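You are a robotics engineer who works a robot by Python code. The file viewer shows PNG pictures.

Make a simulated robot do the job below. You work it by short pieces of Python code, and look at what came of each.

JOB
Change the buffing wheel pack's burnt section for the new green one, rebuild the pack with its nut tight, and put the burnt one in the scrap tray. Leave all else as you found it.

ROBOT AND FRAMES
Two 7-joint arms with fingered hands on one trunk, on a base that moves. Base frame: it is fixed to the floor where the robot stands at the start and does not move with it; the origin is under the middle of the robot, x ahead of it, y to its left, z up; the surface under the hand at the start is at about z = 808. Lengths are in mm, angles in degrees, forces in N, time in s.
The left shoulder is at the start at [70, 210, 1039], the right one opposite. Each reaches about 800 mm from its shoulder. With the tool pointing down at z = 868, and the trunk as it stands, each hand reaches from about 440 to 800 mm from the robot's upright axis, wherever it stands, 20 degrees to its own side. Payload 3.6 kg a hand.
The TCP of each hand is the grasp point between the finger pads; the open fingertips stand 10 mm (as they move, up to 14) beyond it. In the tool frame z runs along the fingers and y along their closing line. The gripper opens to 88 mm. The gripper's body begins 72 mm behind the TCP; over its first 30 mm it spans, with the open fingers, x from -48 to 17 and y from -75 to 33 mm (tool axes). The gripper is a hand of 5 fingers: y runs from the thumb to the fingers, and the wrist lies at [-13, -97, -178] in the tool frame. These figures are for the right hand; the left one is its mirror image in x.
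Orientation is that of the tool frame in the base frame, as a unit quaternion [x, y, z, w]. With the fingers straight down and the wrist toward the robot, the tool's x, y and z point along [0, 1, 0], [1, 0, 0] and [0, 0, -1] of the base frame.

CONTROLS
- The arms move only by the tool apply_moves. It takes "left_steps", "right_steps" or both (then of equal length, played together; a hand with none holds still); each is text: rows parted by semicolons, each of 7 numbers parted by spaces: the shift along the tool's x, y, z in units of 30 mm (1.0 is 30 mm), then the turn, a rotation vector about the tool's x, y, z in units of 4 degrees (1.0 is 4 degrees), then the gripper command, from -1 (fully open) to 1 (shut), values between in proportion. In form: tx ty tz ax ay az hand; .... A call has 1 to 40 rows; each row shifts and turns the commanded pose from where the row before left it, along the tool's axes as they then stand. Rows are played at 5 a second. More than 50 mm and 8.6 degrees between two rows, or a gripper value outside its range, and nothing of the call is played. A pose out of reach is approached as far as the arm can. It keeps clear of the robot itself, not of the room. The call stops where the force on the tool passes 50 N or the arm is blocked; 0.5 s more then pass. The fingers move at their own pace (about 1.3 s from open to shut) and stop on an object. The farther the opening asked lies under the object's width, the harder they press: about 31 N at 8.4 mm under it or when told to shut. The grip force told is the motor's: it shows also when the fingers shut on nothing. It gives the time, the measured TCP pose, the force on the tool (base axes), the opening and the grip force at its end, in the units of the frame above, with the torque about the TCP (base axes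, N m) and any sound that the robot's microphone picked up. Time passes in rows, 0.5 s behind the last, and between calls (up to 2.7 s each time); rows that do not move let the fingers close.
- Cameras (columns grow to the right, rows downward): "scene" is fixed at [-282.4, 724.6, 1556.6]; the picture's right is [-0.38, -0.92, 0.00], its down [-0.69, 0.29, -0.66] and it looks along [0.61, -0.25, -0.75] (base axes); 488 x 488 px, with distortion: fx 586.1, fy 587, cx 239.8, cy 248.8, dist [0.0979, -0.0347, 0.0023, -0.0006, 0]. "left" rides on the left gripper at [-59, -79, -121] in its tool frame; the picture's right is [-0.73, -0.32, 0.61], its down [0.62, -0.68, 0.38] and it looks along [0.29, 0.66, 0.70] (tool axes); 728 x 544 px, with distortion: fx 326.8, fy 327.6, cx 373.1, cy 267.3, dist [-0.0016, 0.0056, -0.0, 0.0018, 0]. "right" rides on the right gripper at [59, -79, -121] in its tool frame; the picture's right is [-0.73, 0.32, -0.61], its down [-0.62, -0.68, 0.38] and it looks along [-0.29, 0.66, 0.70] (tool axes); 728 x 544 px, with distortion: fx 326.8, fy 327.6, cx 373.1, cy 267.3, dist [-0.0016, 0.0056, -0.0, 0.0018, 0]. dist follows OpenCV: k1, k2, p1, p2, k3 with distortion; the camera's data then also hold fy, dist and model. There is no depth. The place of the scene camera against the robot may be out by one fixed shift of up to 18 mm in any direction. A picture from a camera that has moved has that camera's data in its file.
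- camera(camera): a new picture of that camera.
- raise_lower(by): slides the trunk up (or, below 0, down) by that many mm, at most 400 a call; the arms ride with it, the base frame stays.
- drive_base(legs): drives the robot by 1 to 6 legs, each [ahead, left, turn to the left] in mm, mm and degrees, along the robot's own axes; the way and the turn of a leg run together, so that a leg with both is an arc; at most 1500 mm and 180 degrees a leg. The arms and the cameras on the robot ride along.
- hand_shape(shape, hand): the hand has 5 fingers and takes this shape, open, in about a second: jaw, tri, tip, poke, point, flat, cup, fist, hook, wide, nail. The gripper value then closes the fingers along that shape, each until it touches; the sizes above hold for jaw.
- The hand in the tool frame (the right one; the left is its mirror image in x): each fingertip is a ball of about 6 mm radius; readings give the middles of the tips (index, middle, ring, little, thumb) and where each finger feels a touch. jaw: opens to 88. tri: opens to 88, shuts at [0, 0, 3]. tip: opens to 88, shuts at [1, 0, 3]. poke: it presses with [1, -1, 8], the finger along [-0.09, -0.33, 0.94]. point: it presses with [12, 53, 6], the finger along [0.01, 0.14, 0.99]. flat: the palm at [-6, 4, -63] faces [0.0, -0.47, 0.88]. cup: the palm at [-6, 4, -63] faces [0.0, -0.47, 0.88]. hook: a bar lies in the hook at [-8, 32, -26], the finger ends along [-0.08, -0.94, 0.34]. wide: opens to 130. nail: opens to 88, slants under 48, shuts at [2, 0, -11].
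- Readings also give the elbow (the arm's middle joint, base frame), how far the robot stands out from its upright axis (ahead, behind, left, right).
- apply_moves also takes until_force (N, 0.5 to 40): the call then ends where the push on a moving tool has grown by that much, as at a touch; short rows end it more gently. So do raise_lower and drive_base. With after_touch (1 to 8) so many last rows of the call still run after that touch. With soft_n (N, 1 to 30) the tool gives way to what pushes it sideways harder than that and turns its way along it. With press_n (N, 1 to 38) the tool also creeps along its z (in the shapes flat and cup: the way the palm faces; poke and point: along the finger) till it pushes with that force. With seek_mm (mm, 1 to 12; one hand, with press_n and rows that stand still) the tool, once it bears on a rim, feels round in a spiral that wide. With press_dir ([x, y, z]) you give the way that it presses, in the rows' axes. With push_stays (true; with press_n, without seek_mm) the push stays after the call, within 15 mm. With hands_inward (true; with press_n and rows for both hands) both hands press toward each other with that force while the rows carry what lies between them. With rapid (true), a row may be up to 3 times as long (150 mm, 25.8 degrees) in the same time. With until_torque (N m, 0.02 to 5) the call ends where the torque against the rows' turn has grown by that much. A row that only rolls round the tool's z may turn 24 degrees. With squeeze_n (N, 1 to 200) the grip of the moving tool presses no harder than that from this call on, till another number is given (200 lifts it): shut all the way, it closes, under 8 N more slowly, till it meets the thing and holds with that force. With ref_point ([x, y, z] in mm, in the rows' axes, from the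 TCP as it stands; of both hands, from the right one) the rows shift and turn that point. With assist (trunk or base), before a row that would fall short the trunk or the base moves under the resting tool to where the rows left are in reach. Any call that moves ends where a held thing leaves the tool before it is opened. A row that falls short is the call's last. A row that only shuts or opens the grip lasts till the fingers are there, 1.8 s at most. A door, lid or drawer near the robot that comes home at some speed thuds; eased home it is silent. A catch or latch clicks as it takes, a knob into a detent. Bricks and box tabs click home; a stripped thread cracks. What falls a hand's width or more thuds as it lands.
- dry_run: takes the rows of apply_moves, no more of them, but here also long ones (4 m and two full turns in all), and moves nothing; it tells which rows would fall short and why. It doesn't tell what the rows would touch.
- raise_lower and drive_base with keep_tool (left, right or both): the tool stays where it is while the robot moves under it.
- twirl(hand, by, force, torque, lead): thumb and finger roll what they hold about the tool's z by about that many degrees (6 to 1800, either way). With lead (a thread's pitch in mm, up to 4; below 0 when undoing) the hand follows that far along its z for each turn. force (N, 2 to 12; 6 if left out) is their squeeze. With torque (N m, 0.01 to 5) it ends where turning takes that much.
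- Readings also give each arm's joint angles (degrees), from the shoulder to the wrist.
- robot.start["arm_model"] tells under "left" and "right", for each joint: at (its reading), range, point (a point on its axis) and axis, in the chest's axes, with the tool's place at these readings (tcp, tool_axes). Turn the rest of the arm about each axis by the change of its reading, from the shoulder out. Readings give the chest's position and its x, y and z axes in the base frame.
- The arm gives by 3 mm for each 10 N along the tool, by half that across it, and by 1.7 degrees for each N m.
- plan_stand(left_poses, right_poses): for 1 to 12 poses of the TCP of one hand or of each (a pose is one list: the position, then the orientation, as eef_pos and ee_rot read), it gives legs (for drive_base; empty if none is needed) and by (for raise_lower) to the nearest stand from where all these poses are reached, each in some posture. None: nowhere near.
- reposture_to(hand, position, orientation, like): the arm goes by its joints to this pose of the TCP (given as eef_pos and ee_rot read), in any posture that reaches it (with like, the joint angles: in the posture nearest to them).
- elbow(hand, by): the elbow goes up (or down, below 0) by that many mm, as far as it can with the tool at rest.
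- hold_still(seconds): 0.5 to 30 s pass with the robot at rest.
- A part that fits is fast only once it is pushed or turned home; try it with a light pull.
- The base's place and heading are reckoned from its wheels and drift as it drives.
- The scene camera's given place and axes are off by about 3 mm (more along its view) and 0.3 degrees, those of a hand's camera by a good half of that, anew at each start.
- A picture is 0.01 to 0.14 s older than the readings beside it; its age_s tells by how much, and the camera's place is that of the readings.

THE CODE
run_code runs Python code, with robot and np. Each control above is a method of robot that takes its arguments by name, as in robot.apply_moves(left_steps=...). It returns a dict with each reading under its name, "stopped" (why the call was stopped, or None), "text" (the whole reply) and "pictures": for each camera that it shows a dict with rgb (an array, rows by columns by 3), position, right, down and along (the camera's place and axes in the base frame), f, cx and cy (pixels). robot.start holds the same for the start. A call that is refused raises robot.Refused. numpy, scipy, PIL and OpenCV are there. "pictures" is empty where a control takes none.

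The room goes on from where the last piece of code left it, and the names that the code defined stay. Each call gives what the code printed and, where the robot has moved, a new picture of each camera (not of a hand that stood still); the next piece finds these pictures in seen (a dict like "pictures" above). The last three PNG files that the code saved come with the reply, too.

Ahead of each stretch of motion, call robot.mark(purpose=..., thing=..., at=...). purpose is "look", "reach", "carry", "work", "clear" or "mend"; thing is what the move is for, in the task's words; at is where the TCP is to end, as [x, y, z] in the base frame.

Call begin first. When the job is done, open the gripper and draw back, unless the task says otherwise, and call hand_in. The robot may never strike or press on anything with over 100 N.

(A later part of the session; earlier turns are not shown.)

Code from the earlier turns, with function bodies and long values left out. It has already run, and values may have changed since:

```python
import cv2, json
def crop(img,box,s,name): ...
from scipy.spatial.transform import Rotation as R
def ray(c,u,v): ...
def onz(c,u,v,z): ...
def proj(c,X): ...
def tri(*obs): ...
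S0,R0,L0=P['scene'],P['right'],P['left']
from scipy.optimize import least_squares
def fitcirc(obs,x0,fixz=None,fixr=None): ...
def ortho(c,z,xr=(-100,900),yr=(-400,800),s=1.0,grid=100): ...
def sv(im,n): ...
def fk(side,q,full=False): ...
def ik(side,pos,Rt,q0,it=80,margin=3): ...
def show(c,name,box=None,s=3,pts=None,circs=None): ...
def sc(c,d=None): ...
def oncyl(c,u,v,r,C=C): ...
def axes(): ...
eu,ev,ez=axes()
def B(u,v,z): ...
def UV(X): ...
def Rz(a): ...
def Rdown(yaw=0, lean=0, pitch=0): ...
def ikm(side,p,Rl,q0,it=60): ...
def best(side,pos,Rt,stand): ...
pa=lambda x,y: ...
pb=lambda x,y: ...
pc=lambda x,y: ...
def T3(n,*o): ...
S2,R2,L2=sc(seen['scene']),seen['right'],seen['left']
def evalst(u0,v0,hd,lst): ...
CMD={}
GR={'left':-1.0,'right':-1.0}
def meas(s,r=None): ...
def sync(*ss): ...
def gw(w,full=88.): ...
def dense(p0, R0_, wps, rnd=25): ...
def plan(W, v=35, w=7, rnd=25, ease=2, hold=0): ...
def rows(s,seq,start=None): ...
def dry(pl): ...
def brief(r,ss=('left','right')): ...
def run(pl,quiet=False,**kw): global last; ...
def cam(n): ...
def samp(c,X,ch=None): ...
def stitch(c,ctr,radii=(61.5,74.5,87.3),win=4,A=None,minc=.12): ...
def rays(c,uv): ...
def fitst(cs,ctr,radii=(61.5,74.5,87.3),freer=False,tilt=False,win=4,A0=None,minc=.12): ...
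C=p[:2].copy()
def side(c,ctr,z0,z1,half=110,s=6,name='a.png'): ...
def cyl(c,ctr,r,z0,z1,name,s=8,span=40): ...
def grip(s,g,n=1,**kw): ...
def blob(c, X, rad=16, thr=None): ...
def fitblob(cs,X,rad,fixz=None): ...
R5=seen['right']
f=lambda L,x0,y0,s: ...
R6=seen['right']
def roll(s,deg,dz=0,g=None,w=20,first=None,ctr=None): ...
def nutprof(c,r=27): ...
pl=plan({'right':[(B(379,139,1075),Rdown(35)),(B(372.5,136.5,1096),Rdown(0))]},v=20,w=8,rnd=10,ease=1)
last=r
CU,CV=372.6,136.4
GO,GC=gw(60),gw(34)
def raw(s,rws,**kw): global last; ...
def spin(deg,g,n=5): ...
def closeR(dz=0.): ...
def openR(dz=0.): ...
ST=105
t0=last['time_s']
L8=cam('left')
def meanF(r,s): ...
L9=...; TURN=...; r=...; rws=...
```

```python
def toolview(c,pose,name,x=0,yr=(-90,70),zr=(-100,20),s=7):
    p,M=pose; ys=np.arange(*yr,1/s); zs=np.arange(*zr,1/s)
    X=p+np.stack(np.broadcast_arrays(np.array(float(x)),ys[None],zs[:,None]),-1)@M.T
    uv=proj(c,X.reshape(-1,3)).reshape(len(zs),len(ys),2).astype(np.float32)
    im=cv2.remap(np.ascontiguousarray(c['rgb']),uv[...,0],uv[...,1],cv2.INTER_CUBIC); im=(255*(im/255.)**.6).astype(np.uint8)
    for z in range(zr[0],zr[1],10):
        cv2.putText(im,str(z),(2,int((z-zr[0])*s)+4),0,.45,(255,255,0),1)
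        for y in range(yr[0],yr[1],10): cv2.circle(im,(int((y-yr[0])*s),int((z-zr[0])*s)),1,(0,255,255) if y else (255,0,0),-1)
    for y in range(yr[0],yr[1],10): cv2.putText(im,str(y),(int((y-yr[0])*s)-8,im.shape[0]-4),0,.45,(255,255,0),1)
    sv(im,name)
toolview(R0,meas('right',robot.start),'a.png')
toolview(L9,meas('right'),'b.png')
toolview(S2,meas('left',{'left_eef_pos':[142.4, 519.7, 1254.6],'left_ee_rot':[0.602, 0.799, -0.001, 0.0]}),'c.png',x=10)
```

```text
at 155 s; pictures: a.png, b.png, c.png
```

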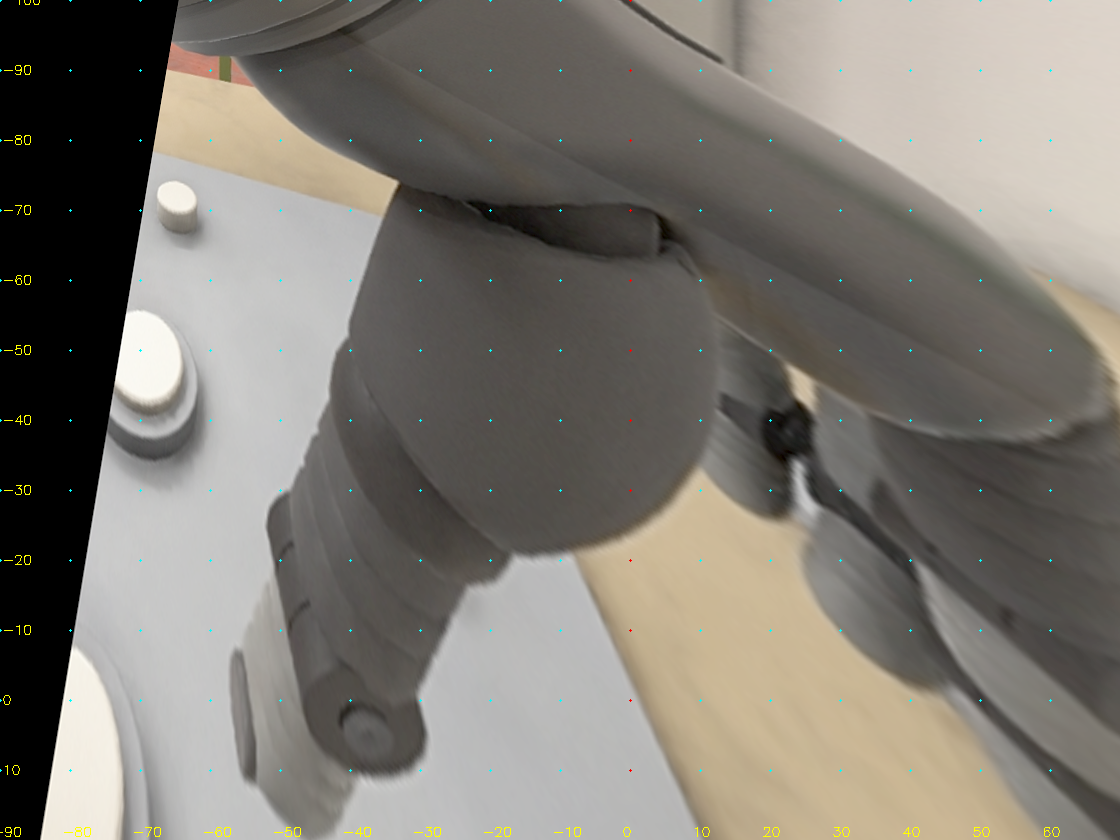

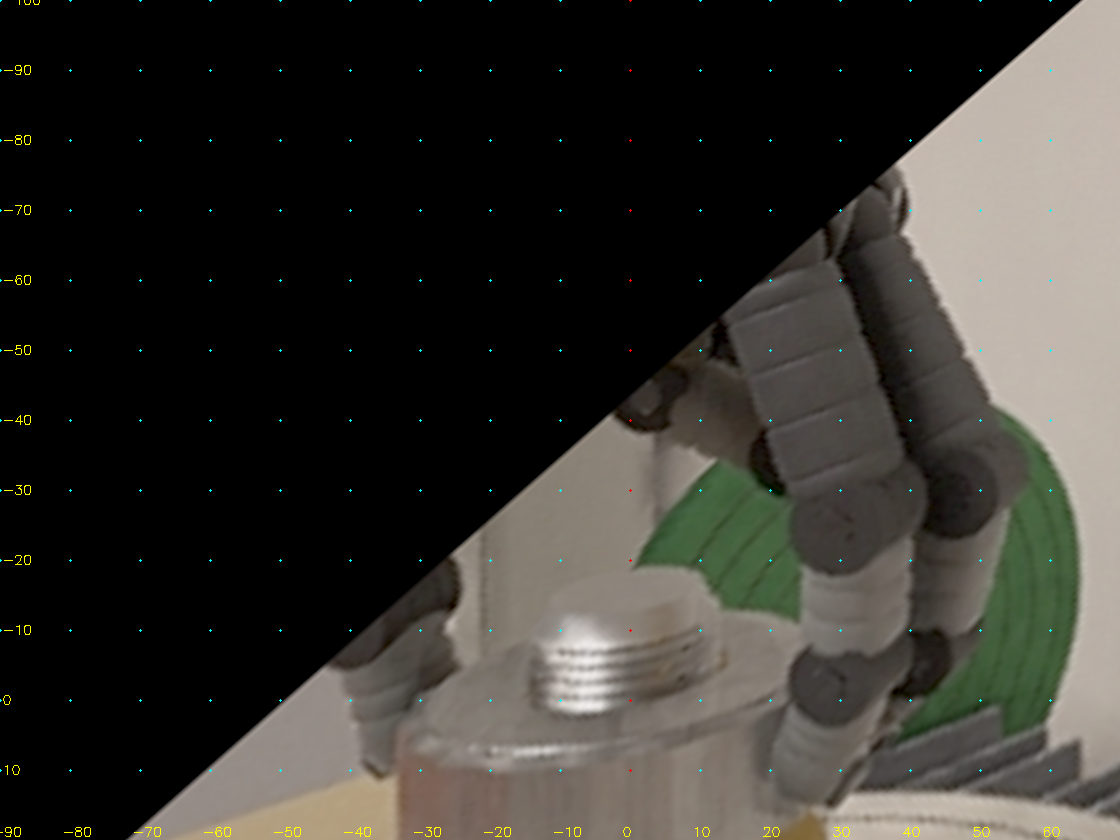

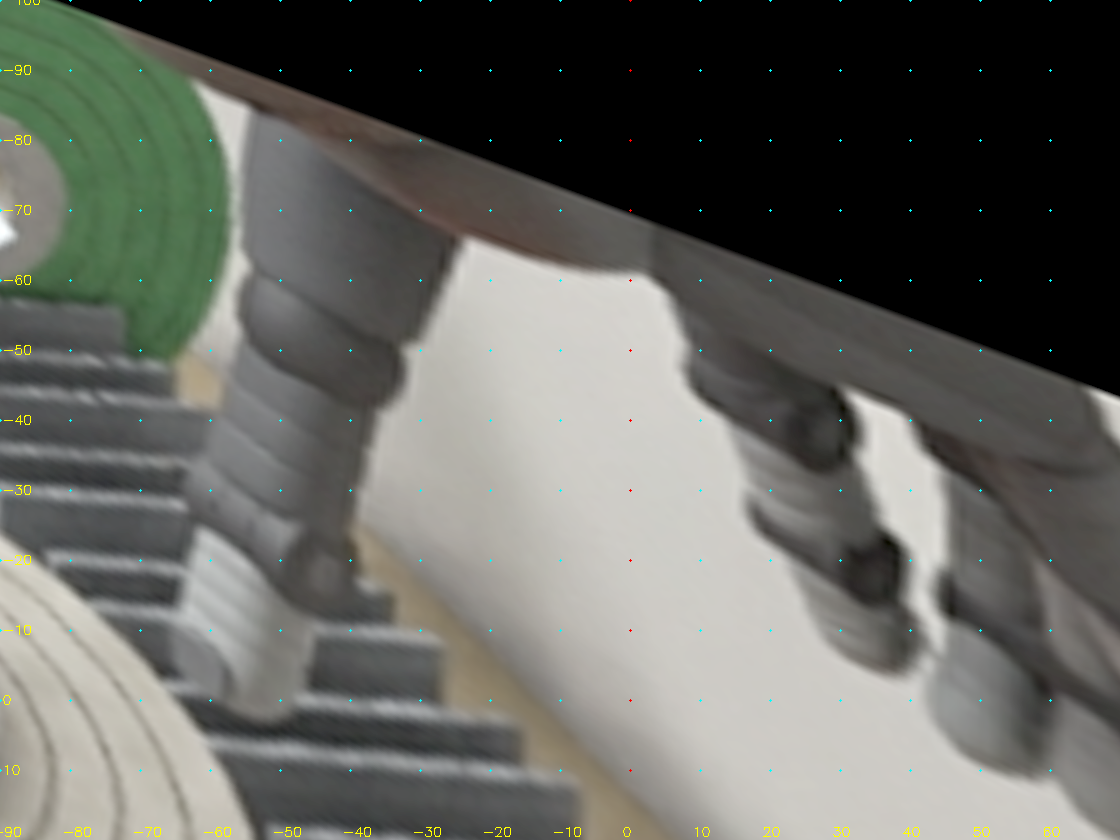

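```python
robot.mark(purpose="work",thing="nut",at=B(CU,CV,1066).round().tolist())
GOR=gw(66); TH_TIP=np.array([0.3,-39.5,2.0]); MO=Rdown(25)
def nutz(c):
    # height of the nut's lower edge over the washer's top edge (0 when seated)
    d=c['position'][:2]-C; a0=np.arctan2(d[1],d[0]); return nutprof(c)[1]
def orbit(n,a0,z0,dz,rad=31.5,per=15,sgn=1,lead_in=None):
    seq=[]
    for i in range(1,n+1):
        a=a0+sgn*360*i/per; rr=rad if lead_in is None or i>=3 else lead_in+(rad-lead_in)*i/3
        tip=B(CU+rr*np.cos(np.radians(a)),CV+rr*np.sin(np.radians(a)),z0+dz*i/per)
        seq.append((tip-MO@TH_TIP,MO,GOR))
    return seq,a,z0+dz*n/per
p,M=CMD['right']
pre=[(p+[0,0,-1],M,GOR),(p+[0,0,-1.6],M,GOR)]+[(B(CU,CV,1061),Rdown(y),GOR) for y in (47.5,40,32.5,25)]
seq,AN,ZT=orbit(30,205,1059,2.3,lead_in=39)
r=run({'right':pre+seq}); print(r['right_fingertips'])
L10=cam('left'); side(L10,C,1010,1110,50,10); print(nutprof(L10))
```

```text
right uvz [ 378.7  141.5 1068.3] err [-1.3  2.   2.7] [ 0.2  0.1 -0.2] F [ 0.3 -0.8 -0.6] T [0.02, 0.03, 0.05] w 65.9 gf 0.1 q [115.0, 21.4, -120.2, 119.9, -121.5, 52.4, -90.8] elb [ 259.8 -169.8 1380.7]
t 164.1 chest [ -78.4  126.8 1268.2] stopped None ['right_touch: [-, -, -, -, [-1.2, -33.9, 2.4]]', "right joints allow a turn about the tool's z of: [100.0, -30.0]", 'stops so far: 1']
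[[7.6, 40.2, 4.0], [-8.4, 40.2, 2.4], [-20.9, -6.1, -46.8], [-30.6, -6.6, -51.4], [-0.5, -39.9, 2.5]]
('up', [1039.3, 1050.0, 1069.0, 1073.8, 1075.6, 1077.4, 1079.3, 1081.2], 'down', [1040.5, 1070.0, 1076.5, 1078.4, 1080.2, 1082.5])
at 164 s; pictures: scene, right, a.png
```

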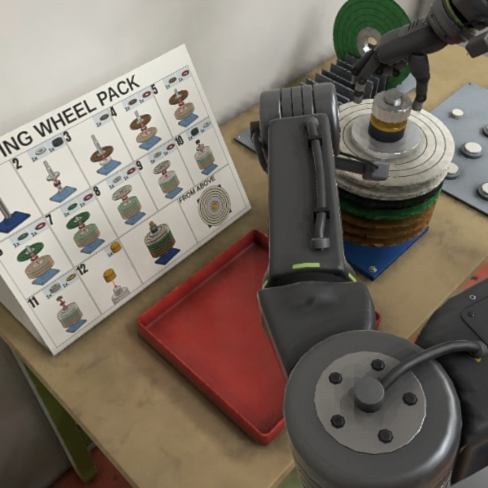

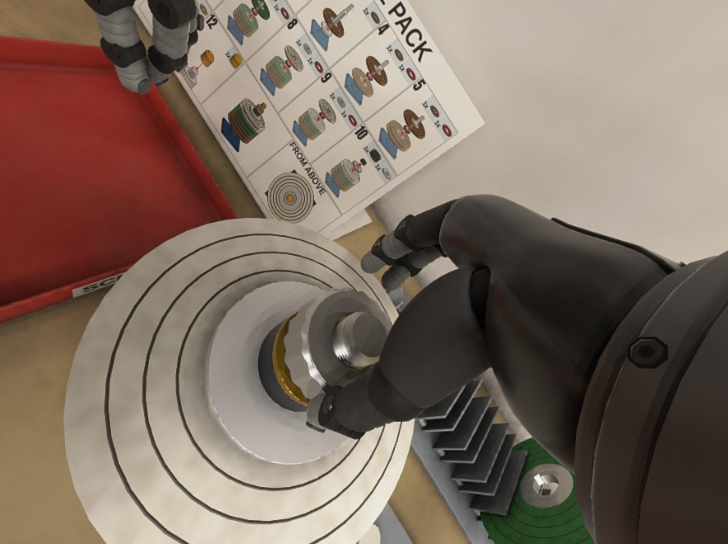

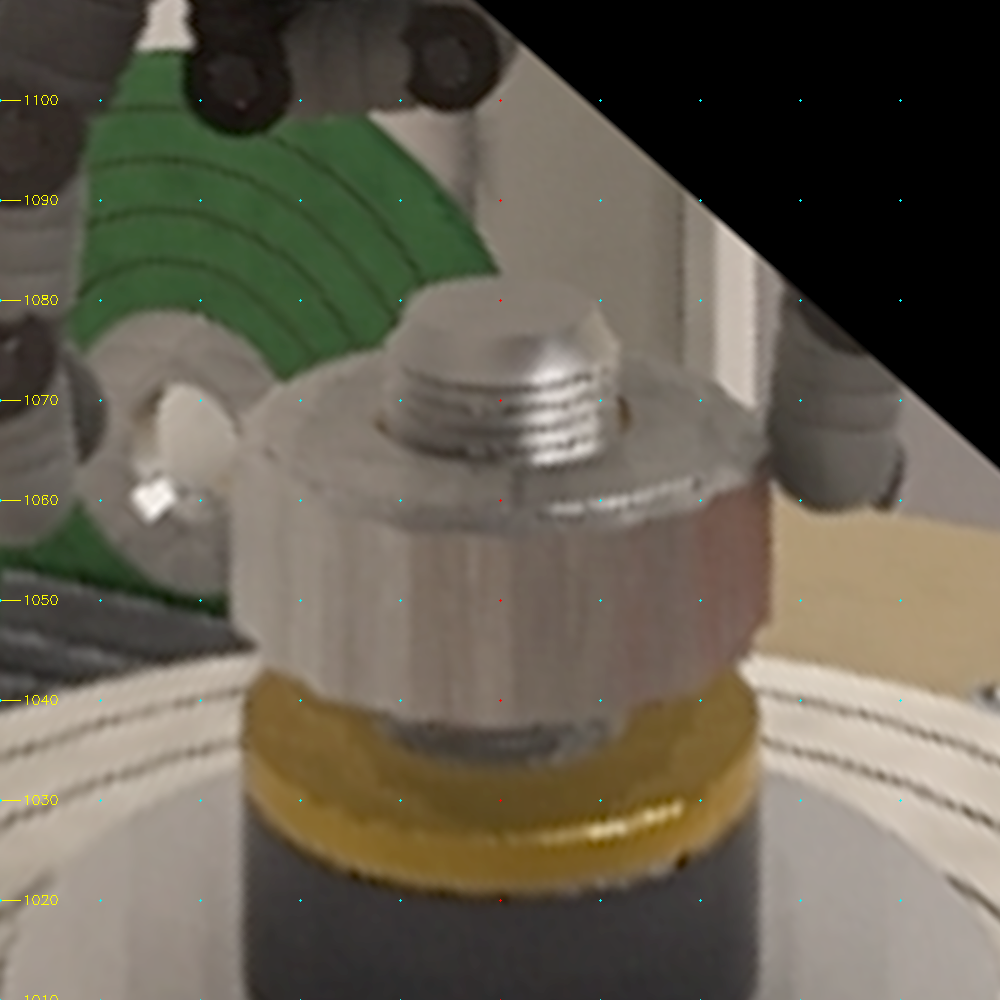

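```python
sync('right'); p,M=CMD['right']
t=B(CU+.4,CV+.2,1061.5)
r=run({'right':[((p+t)/2,M,GOR),(t,M,GOR),(t+[0,0,.02],M,GC),(t,M,GC),(t,M,GC),(t,M,GC)]},squeeze_n=16); print(r['right_fingertips'])
NUT0=meas('right')
robot.mark(purpose="carry",thing="nut",at=B(431,-252,822).round().tolist())
r=run(plan({'right':[(CMD['right'][0]+[0,0,42],M)]},v=5,ease=1),until_force=8)
L11=cam('left'); side(L11,C,1010,1110,50,10); print(nutprof(L11))
```

```text
right uvz [ 373.5  134.9 1060.1] err [ 0.5 -1.7 -1.4] [-0.   0.  -0.1] F [-0.9 -1.4  0.3] T [-0.01, -0.02, -0.01] w 44.5 gf 16.1 q [114.3, 22.3, -120.8, 121.5, -123.7, 52.9, -89.3] elb [ 262.9 -177.3 1374.8]
t 166.3 chest [ -78.6  126.7 1268.2] stopped None ['left_mean force: [-0.06, -0.14, -0.15]', 'right_mean force: [-1.18, -0.59, -0.04]', 'right_touch: [[7.3, 26.8, 2.8], [-6.1, 26.0, 3.4], -, -, [-0.5, -26.0, 3.2]]', "right joints allow a turn about the tool's z of: [110.0, -30.0]", 'stops so far: 1']
[[7.4, 30.4, 2.8], [-6.8, 29.2, 2.8], [-20.7, -6.1, -50.8], [-29.4, -5.7, -55.7], [0.3, -29.9, 2.4]]
right uvz [ 374.6  134.5 1061.9] err [  1.6  -2.1 -41.6] [ 0.  -0.2 -0.1] F [ 0.1 -1.5 -2.7] T [0.01, -0.03, 0.0] w 42.3 gf 16.0 q [115.0, 21.8, -121.6, 121.6, -123.8, 52.3, -88.6] elb [ 263.3 -175.6 1380.4]
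t 167.5 chest [ -78.1  126.4 1268.6] stopped stopped in row 3 (right hand): the force on the tool changed by as much as was asked; the commanded pose now lies on the row's line, as far along as the tool got ['right_touch: [[7.2, 26.5, 4.0], [-6.2, 24.4, 4.1], -, -, [0.4, -26.4, 3.8]]', "right joints allow a turn about the tool's z of: [110.0, -30.0]", 'stops so far: 1', "stopped in row 3 (right hand): the force on the tool changed by as much as was asked; the commanded pose now lies on the row's line, as far along as the tool got"]
('up', [1033.9, 1038.3, 1048.9, 1068.0, 1072.9, 1074.6, 1076.4, 1078.3, 1080.2], 'down', [1035.2, 1039.4, 1069.0, 1075.5, 1077.4, 1079.2, 1081.5])
at 168 s; pictures: scene, right, a.png
```

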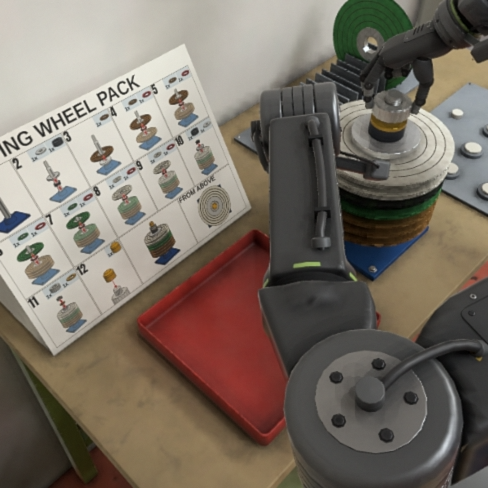

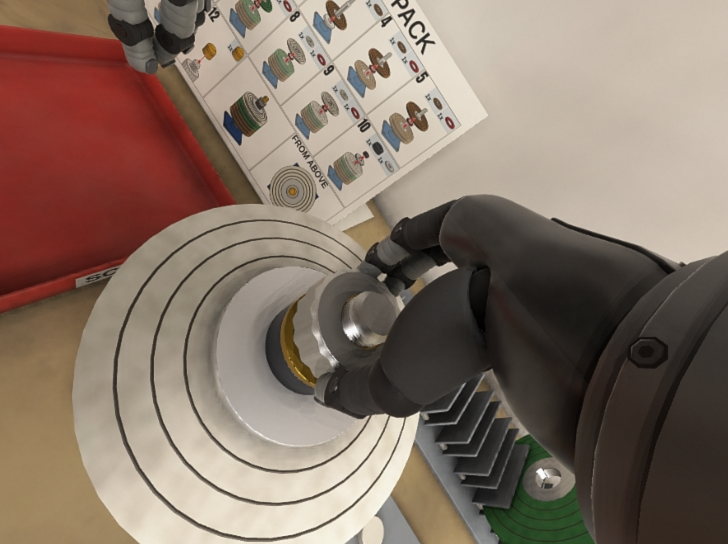

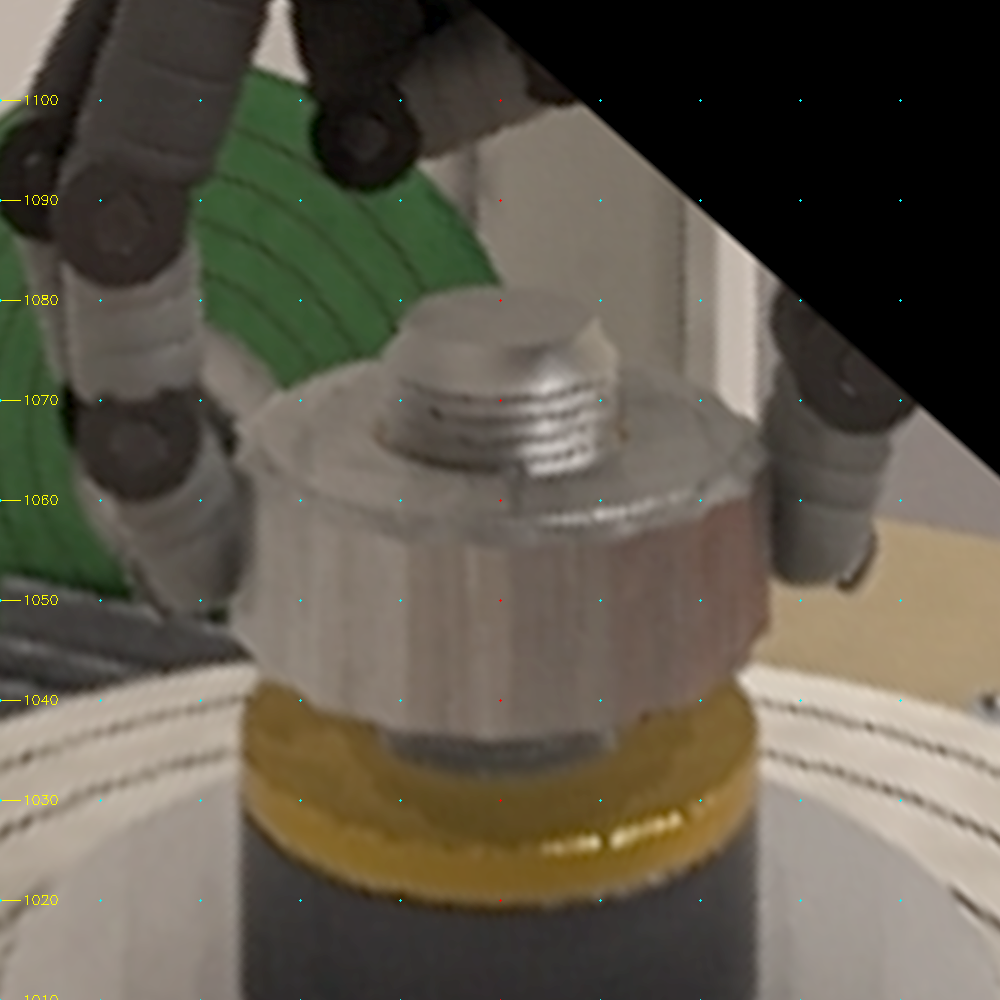

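```python
robot.mark(purpose="work",thing="nut",at=B(CU,CV,1066).round().tolist())
sync('right'); CMD['right']=(CMD['right'][0]+[0,0,.8],CMD['right'][1]); p,M=CMD['right']; CU,CV=373.3,135.5
pre=[(p+[0,0,-.6],M,GOR),(p+[0,0,-1.0],MO,GOR)]
seq,AN,ZT=orbit(33,205,1059.5,2.0,rad=27.5,lead_in=39)
r=run({'right':pre+seq}); print(r['right_fingertips'])
L12=cam('left'); side(L12,C,1010,1110,50,10); print(nutprof(L12))
```

```text
right uvz [ 413.9  124.  1062.3] err [ 1.3 -0.6 -3.6] [-0.2  0.3  0.3] F [-0.  -2.9 -0.2] T [-0.01, -0.04, 0.09] w 64.3 gf 0.1 q [115.3, 22.7, -123.3, 114.1, -118.7, 46.7, -98.0] elb [ 263.5 -177.3 1377. ]
t 176.0 chest [ -78.1  126.2 1267.9] stopped None ['right_touch: [-, -, -, -, [2.5, -36.0, 0.8]]', "right joints allow a turn about the tool's z of: [110.0, -30.0]", 'stops so far: 1']
[[7.3, 39.1, 3.5], [-7.9, 38.0, 4.0], [-21.1, -6.4, -46.3], [-31.5, -7.8, -53.4], [-2.6, -36.9, 2.4]]
('up', [1038.2, 1049.0, 1067.9, 1072.9, 1074.6, 1076.4, 1078.3, 1080.2], 'down', [1039.4, 1068.9, 1075.5, 1077.4, 1079.2, 1081.6, 1084.4])
at 176 s; pictures: scene, right, a.png
```

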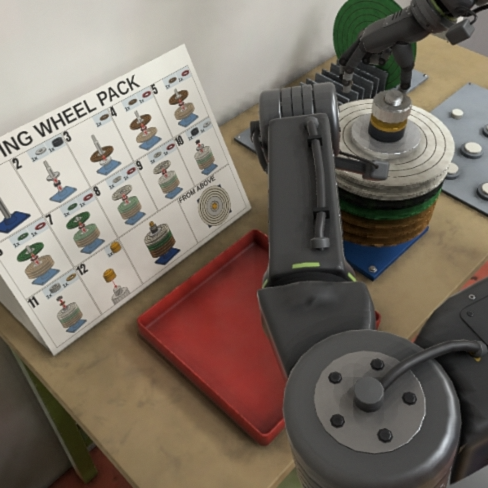

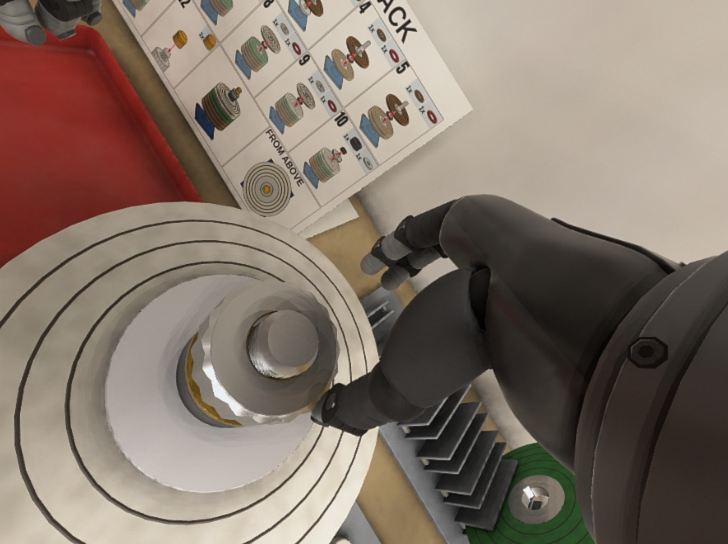

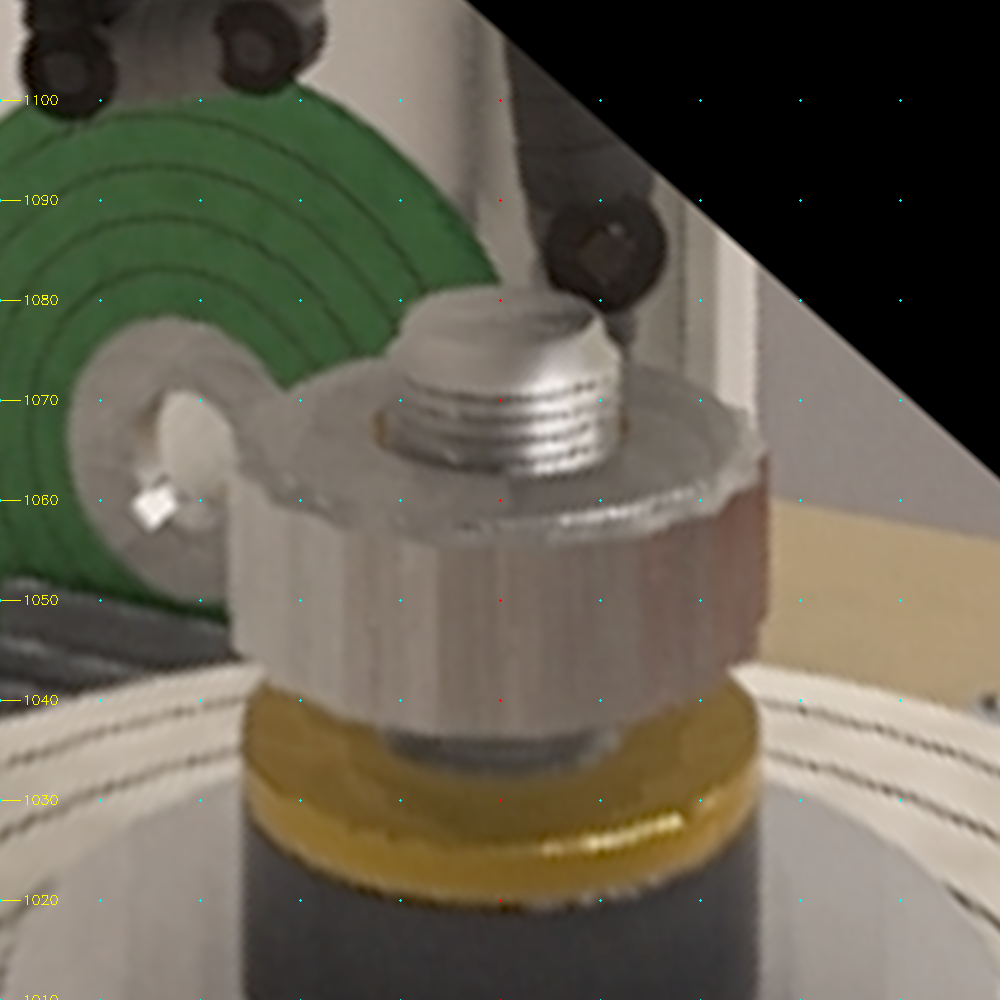

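```python
sync('right'); p,M=CMD['right']
seq=[]
for i in range(1,11):
    f_=i/10; a=277+(130-277)*f_; Mi=Rdown(25-75*f_); rr=min(39.5,33+5*i)
    tip=B(CU+rr*np.cos(np.radians(a)),CV+rr*np.sin(np.radians(a)),1058.5); seq.append((tip-Mi@TH_TIP,Mi,GOR))
r=run({'right':seq})
rws=closeR()+[(0,0,0,0,0,0,GC)]+[(0,0,-.35,0,0,-8.5,GC)]*12+[(0,0,0,0,0,0,GC)]*3
r=raw('right',rws); brief(r,['right'])
L13=cam('left'); side(L13,C,1010,1110,50,10); print(nutprof(L13))
```

```text
right uvz [ 371.2  135.7 1062.5] err [-1.8  0.4  2. ] [ 0.1  0.1 -0.2] F [-0.7 -1.1  0.3] T [-0.01, 0.0, 0.04] w 69.5 gf 0.0 q [121.1, -4.6, -124.8, 102.5, -84.9, 81.2, -32.6] elb [ 257.5  -34.3 1411.6]
t 178.8 chest [ -78.8  127.5 1267.7] stopped None ["right joints allow a turn about the tool's z of: [30.0, -110.0]", 'stops so far: 1']
right uvz [ 373.3  137.7 1065.3] err [0.2 2.4 0.6] [ 0.2 -0.1  0.1] F [ 6.   1.  -4.7] T [-0.04, -0.02, 0.0] w 43.4 gf 16.0 q [119.8, 24.6, -128.0, 118.4, -112.2, 28.5, -123.0] elb [ 248.  -189.5 1392.9]
t 183.3 chest [ -77.5  127.8 1269. ] stopped None ['left_mean force: [0.06, -0.39, -0.2]', 'right_mean force: [4.01, 2.36, -3.78]', 'right_touch: [[6.2, 26.6, 2.9], [-7.2, 25.6, 3.9], -, -, [-0.2, -27.0, 2.9]]', "right joints allow a turn about the tool's z of: [130.0, -10.0]", 'stops so far: 1']
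('up', [1038.4, 1072.1, 1076.7, 1078.5, 1080.4], 'down', [1039.6, 1073.2, 1079.5, 1081.8])
at 183 s; pictures: scene, right, a.png
```

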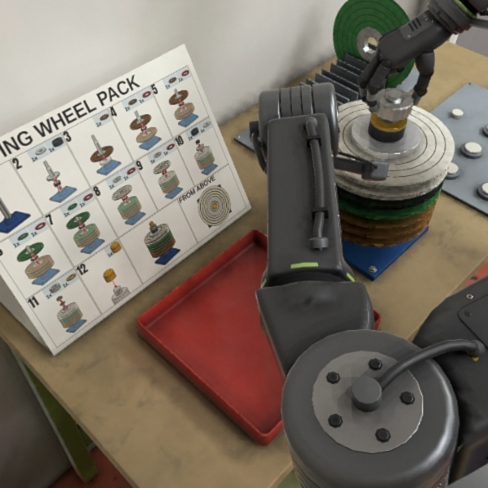

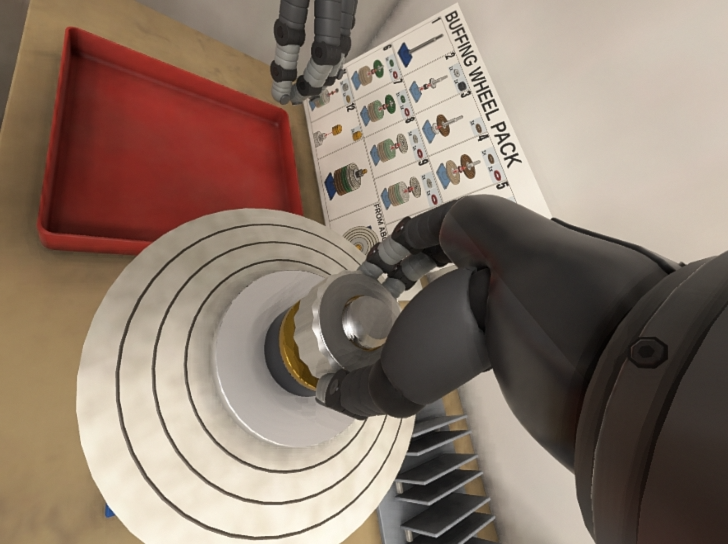

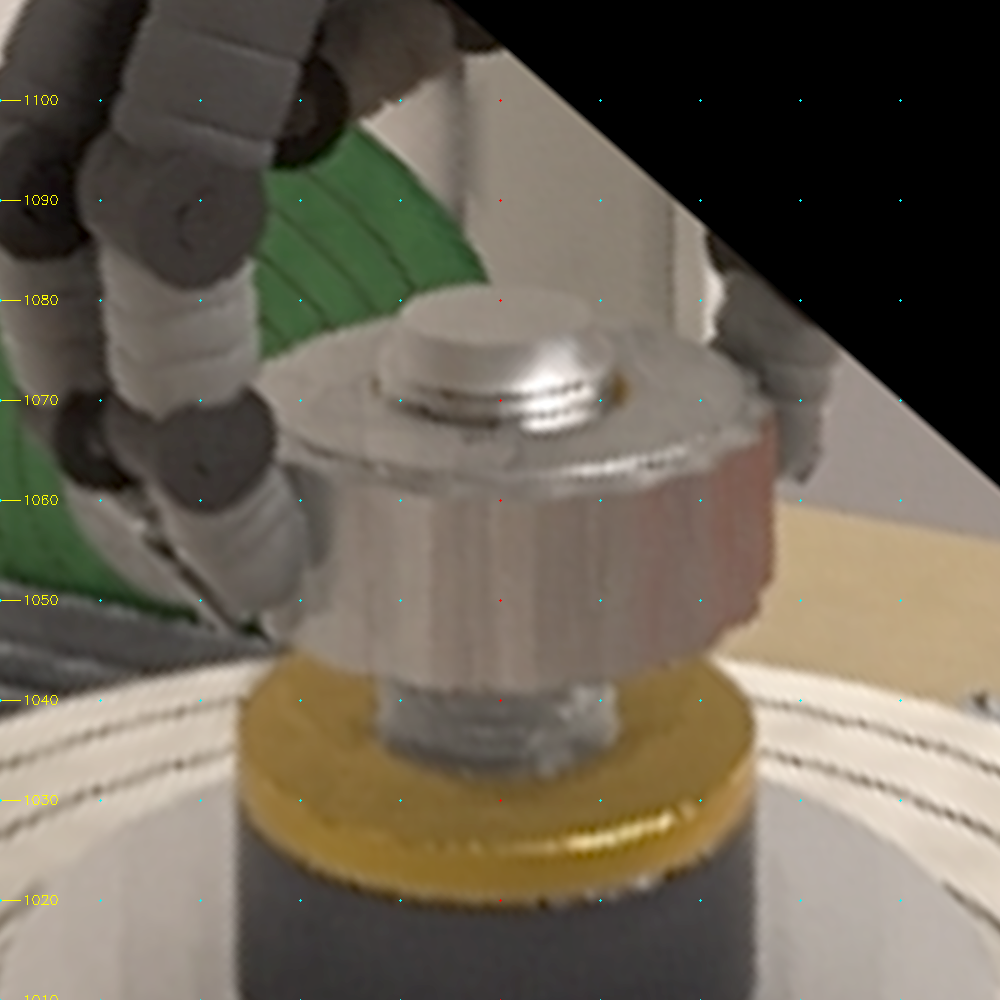

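```python
robot.mark(purpose="carry",thing="nut",at=B(430,-253,823).round().tolist())
p,M=CMD['right']
r=run(plan({'right':[(p+B(1.0,.8,4),M),(p+B(1.0,.8,42),M)]},v=5,ease=1,rnd=0),until_force=9)
if not r['stopped']:
    NUTUP=meas('right'); L14=cam('left'); side(L14,C,1010,1110,50,10); R14=cam('right')
    sync('right')
    pl=plan({'right':[(B(382,60,1106),Rdown(45)),(B(425,-215,905),Rdown(15)),(B(429,-253,858),Rdown(10),None,25)]},v=40,rnd=40)
    d=dry(pl)
    if 'every row' in d['text']: r=run(pl)
```

```text
right uvz [ 372.6  136.3 1107.2] err [-1.5  0.2  0.5] [ 0.2  0.  -0.3] F [ 0.2  0.  -3. ] T [-0.0, -0.03, -0.01] w 44.9 gf 16.6 q [125.8, 25.2, -126.8, 118.1, -98.9, 28.9, -131.8] elb [ 233.9 -192.9 1423. ]
t 185.8 chest [ -78.8  127.7 1268.1] stopped None ['right_touch: [[6.5, 25.9, 3.7], [-6.5, 23.8, 2.6], -, -, [1.9, -27.6, 2.7]]', "right joints allow a turn about the tool's z of: [130.0, 0.0]", 'stops so far: 1']
{'right': 16} every row is in reach
right fingertips at the last pose, as now bent (base frame): [[515.0, -43.0, 856.0], [521.0, -56.0, 857.0], [503.0, -84.0, 915.0], [507.0, -93.0, 919.0], [468.0, -80.0, 857.0]]
right uvz [ 429.7 -251.5  860.9] err [0.7 1.5 2.9] [-0.2 -0.1  0.2] F [ 0.   0.5 -2.3] T [-0.0, -0.01, 0.04] w 43.2 gf 16.2 q [82.3, 67.3, -123.8, 92.0, -134.6, 17.1, -128.3] elb [ 127.5 -355.7 1231.4]
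t 190.1 chest [ -78.6  126.5 1266.4] stopped None ['right_touch: [[7.1, 26.5, 3.4], [-5.9, 24.5, 3.2], -, -, [-0.2, -27.6, 1.3]]', "right joints allow a turn about the tool's z of: [150.0, -10.0]", 'stops so far: 1']
at 190 s; pictures: scene, right, a.png
```

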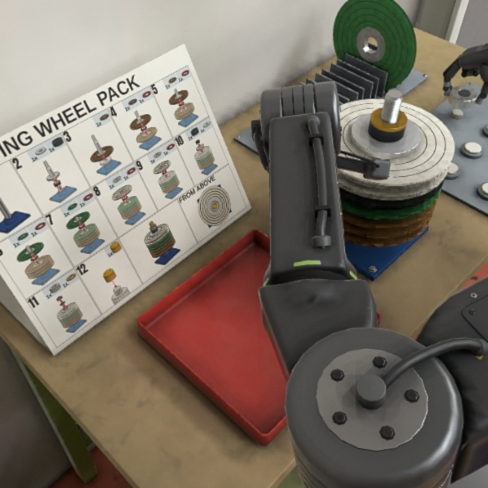

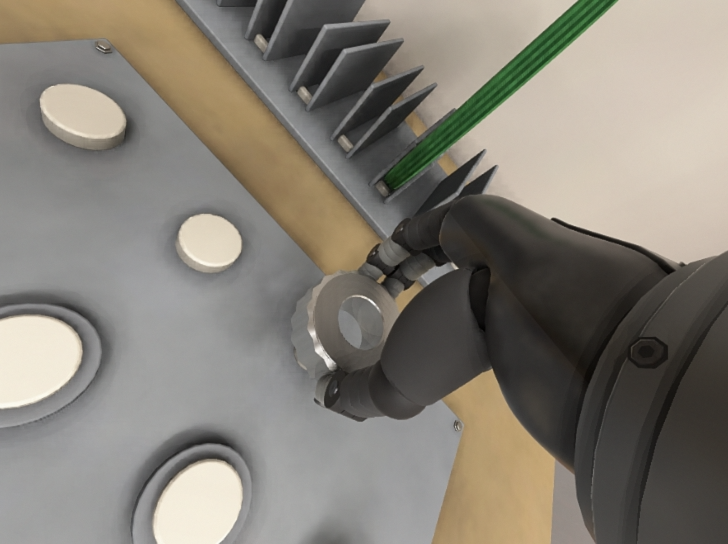

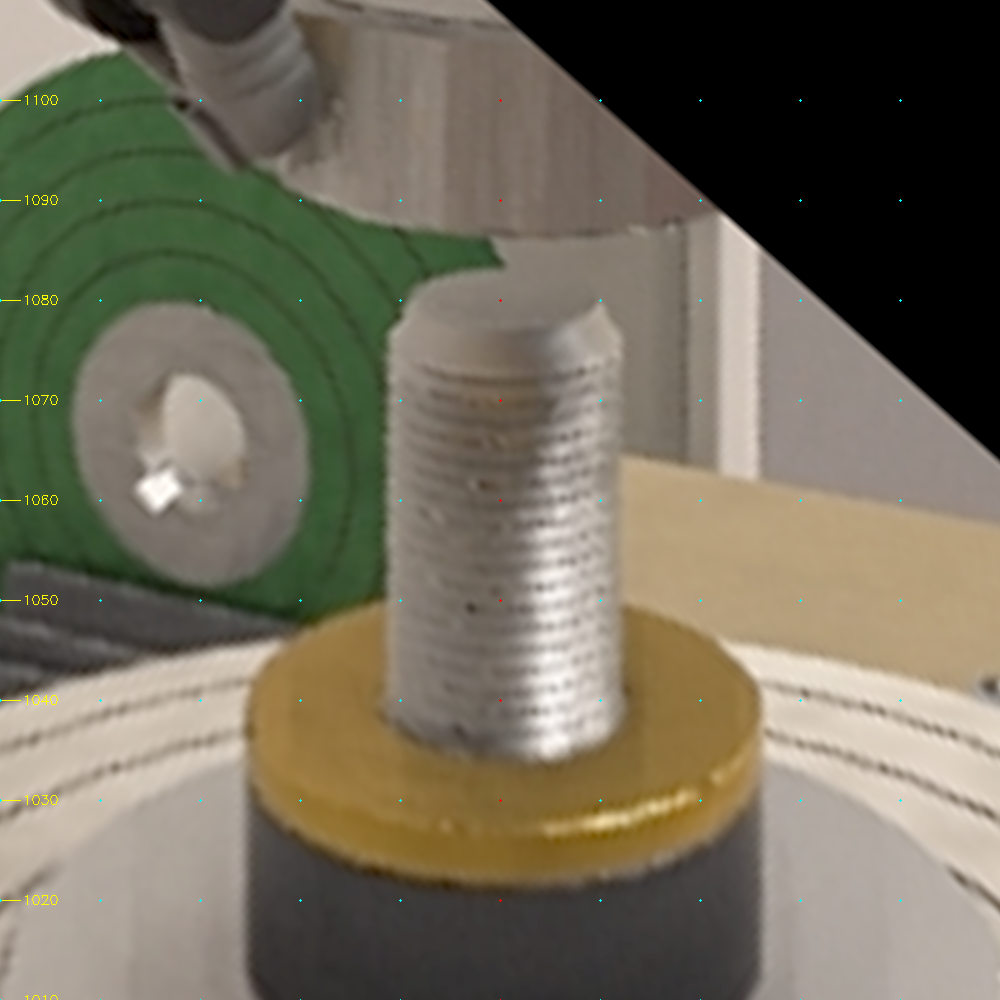

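```python
sync('right'); R15=seen['right']; ZP=817.5
G={}
for n,X,rad in [('P1',B(432,-88,ZP),15),('P2',B(432,-170,ZP),15),('C3',B(350,-252,ZP),15),('C2',B(350,-170,ZP),15)]:
    G[n]=fitblob([R15],X,rad,fixz=ZP); print(n,G[n],fitblob([R5],X,rad,fixz=ZP) if n!='P1' else '')
print('S1 in R5',fitblob([R5],B(432,-252,ZP),11,fixz=ZP),fitblob([R6],B(432,-252,ZP),11,fixz=ZP),fitblob([R6],B(432,-170,ZP),15,fixz=ZP),fitblob([R6],B(350,-252,ZP),15,fixz=ZP))
p,M=CMD['right']
show(R15,'a.png',(280,255,420,395),8,circs=[(*(p+M@[1.5,1,0])[:2],p[2]+7,12.5),(*(p+M@[1.5,1,0])[:2],p[2]-15,12.5),(*(p+M@[1.5,1,0])[:2],p[2]-15,27)])
```

```text
P1 [431.2 -87.5 817.5  15.3   0.1] 
P2 [ 431.5 -169.4  817.5   15.2    0.1] [ 431.2 -170.5  817.5   15.4    0.2]
C3 [ 348.8 -252.5  817.5   15.5    0.1] [ 350.  -252.1  817.5   15.5    0.1]
C2 [ 348.7 -169.3  817.5   15.4    0.1] [ 349.7 -168.8  817.5   15.6    0. ]
S1 in R5 [ 431.4 -252.2  817.5   11.1    0.1] [ 430.9 -252.4  817.5   11.2    0.2] [ 430.5 -170.4  817.5   15.6    0.1] [ 350.2 -251.9  817.5   15.6    0. ]
at 190 s; pictures: a.png
```

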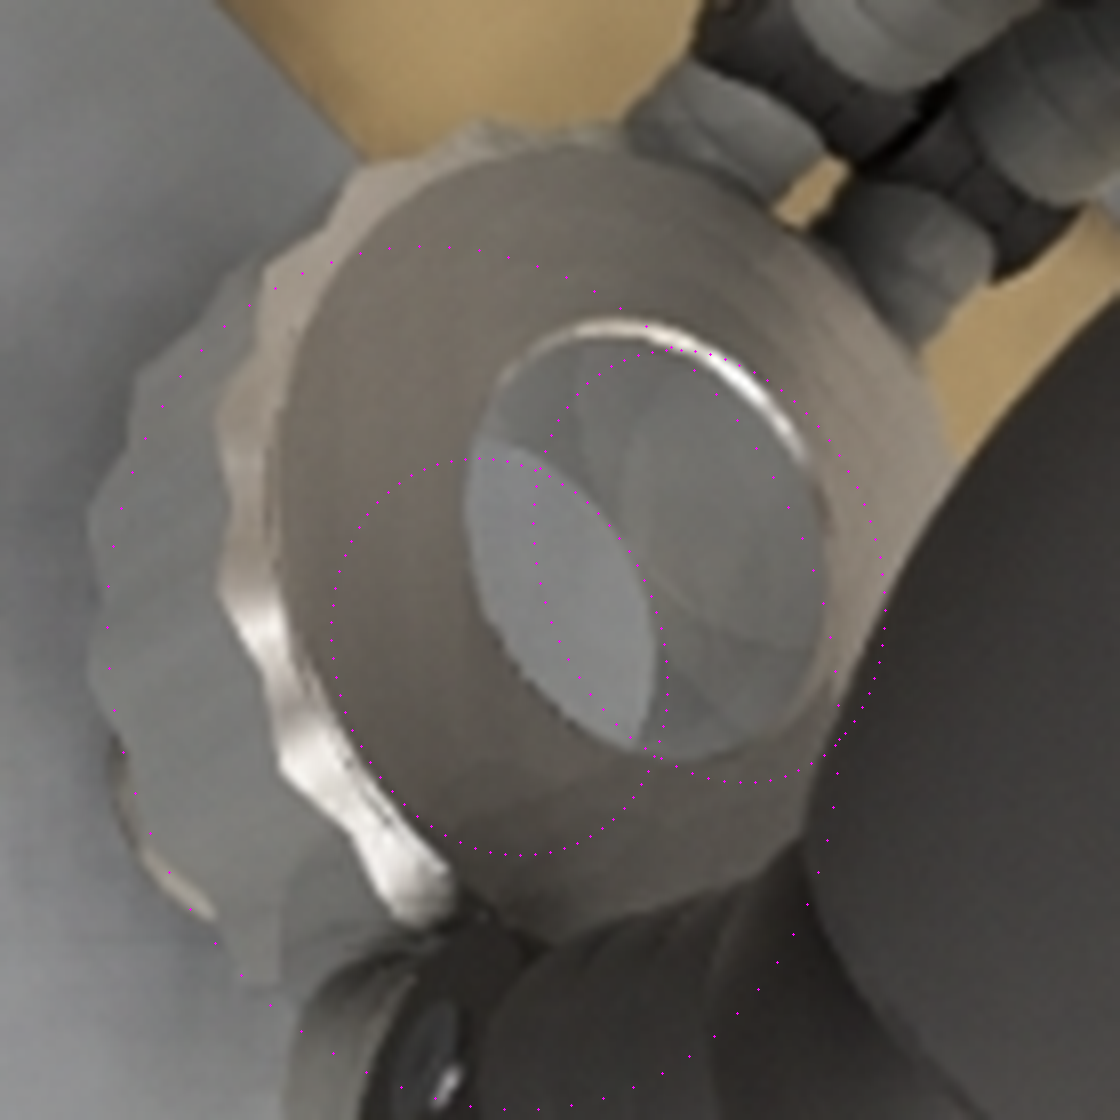

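```python
topb=f([(465,500),(490,395),(550,340),(620,322),(700,350),(790,430),(830,560),(815,680),(750,745),(680,762),(600,735),(520,665),(478,580)],280,255,8)
botb=f([(482,440),(540,462),(600,515),(645,595),(657,670),(640,740)],280,255,8)
topo=f([(278,520),(300,335),(380,215),(480,160),(600,150),(720,185),(850,272),(940,430),(300,640),(370,780),(440,865)],280,255,8)
for dz in (3,5,7):
    for n,pts,zz in (('top',topb,p[2]+dz),('topo',topo,p[2]+dz),('bot',botb,p[2]+dz-22)):
        a,e=fitcirc([(R15,pts)],[*p[:2],zz,12.5],fixz=zz); print(dz,n,UV([*a[:2],zz]),a[3].round(1),np.abs(e).max())
def fit3(c,pts,x0,r):
    d=rays(c,pts)
    def res(q):
        n=R.from_rotvec([q[3],q[4],0]).apply(ez); X=c['position']+d*(((q[:3]-c['position'])@n)/(d@n))[:,None]; return np.linalg.norm(X-q[:3],axis=1)-r
    s=least_squares(res,np.r_[x0,0,0]); return UV(s.x[:3]),UV(np.degrees([*s.x[3:],0])),np.abs(s.fun).max().round(2)
print(fit3(R15,topo,p+[0,0,7],24.5))
show(R14,'a.png',(280,255,420,395),8); print(UV(p))
```

```text
3 top [ 431.6 -247.5  863.9] 13.1 0.3
3 topo [ 431.6 -248.1  863.9] 25.1 0.8
3 bot [ 433.1 -249.7  841.9] 13.0 0.2
5 top [ 430.1 -246.8  865.9] 12.8 0.3
5 topo [ 430.1 -247.4  865.9] 24.7 0.7
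5 bot [ 431.8 -249.   843.9] 12.8 0.2
7 top [ 428.5 -246.1  867.9] 12.6 0.3
7 topo [ 428.6 -246.7  867.9] 24.2 0.7
7 bot [ 430.5 -248.4  845.9] 12.6 0.2
(array([ 433.2, -247.9,  861.9]), array([-2.4, -2.8,  0. ]), np.float64(0.54))
[ 429.7 -251.5  860.9]
at 190 s; pictures: a.png
```

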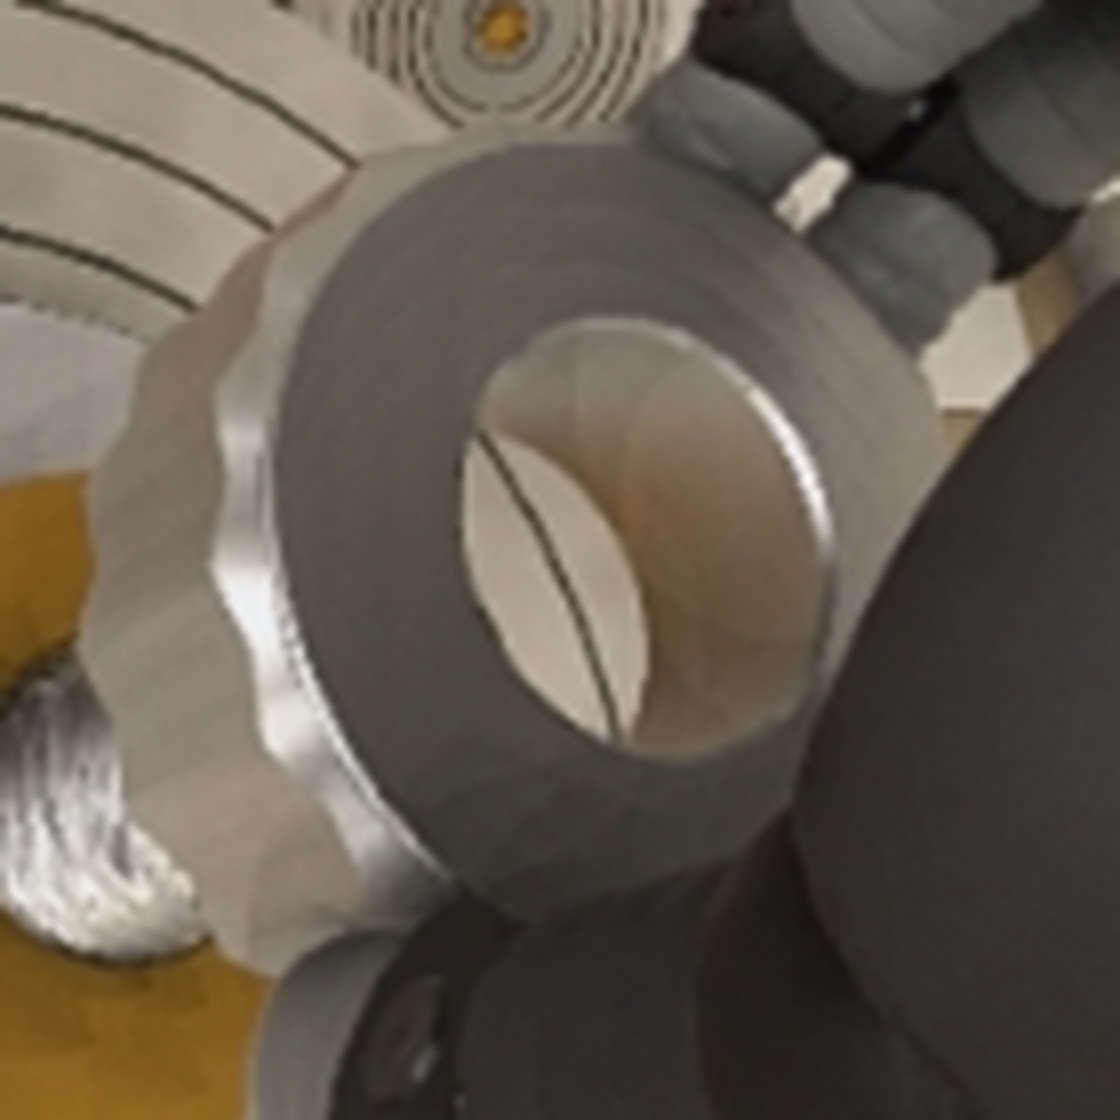

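```python
t=p+B(0,-3.3,0)
r=run(plan({'right':[(np.r_[t[:2],840],M,None,8),(np.r_[t[:2],818],M,None,3.5)]},ease=1,rnd=3),until_force=4)
```

```text
right uvz [ 431.9 -256.   830.1] err [ 2.2 -1.2 12.1] [0. 0. 0.] F [ 1.9  0.1 -2.6] T [0.01, -0.03, -0.04] w 43.0 gf 15.8 q [74.9, 64.7, -120.0, 86.4, -139.1, 13.7, -124.8] elb [ 132.5 -350.5 1211.9]
t 192.5 chest [ -78.1  126.6 1266.4] stopped stopped in row 8 (right hand): the force on the tool changed by as much as was asked; the commanded pose now lies on the row's line, as far along as the tool got ['right_touch: [[7.4, 25.7, 3.4], [-6.4, 24.1, 2.6], -, -, [-0.4, -25.9, 3.0]]', "right joints allow a turn about the tool's z of: [150.0, -10.0]", 'stops so far: 1', "stopped in row 8 (right hand): the force on the tool changed by as much as was asked; the commanded pose now lies on the row's line, as far along as the tool got"]
at 192 s; pictures: scene, right
```

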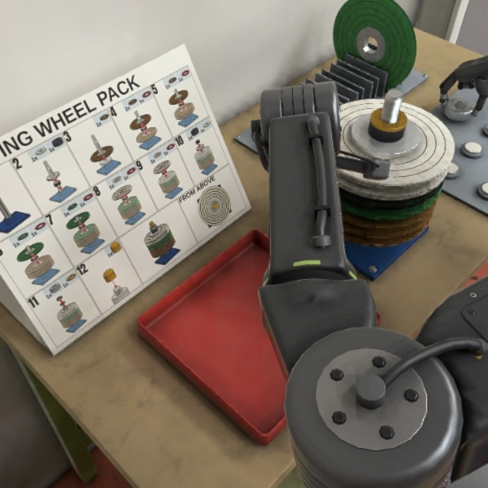

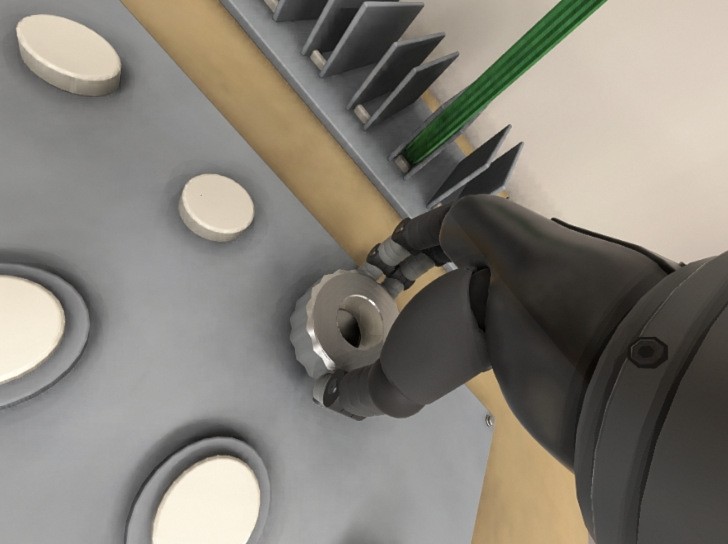

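```python
R16=seen['right']; p,M=CMD['right']
P2=fitblob([R16],B(432,-170,ZP),15,fixz=ZP); C3=fitblob([R16],B(350,-252,ZP),15,fixz=ZP); print(P2,C3)
s1=B(P2[0],P2[1]-82,ZP)
show(R16,'a.png',(310,280,400,360),12,circs=[(*s1,11)])
```

```text
[ 430.9 -170.1  817.5   15.1    0.1] [ 348.8 -252.6  817.5   15.4    0. ]
at 192 s; pictures: a.png
```

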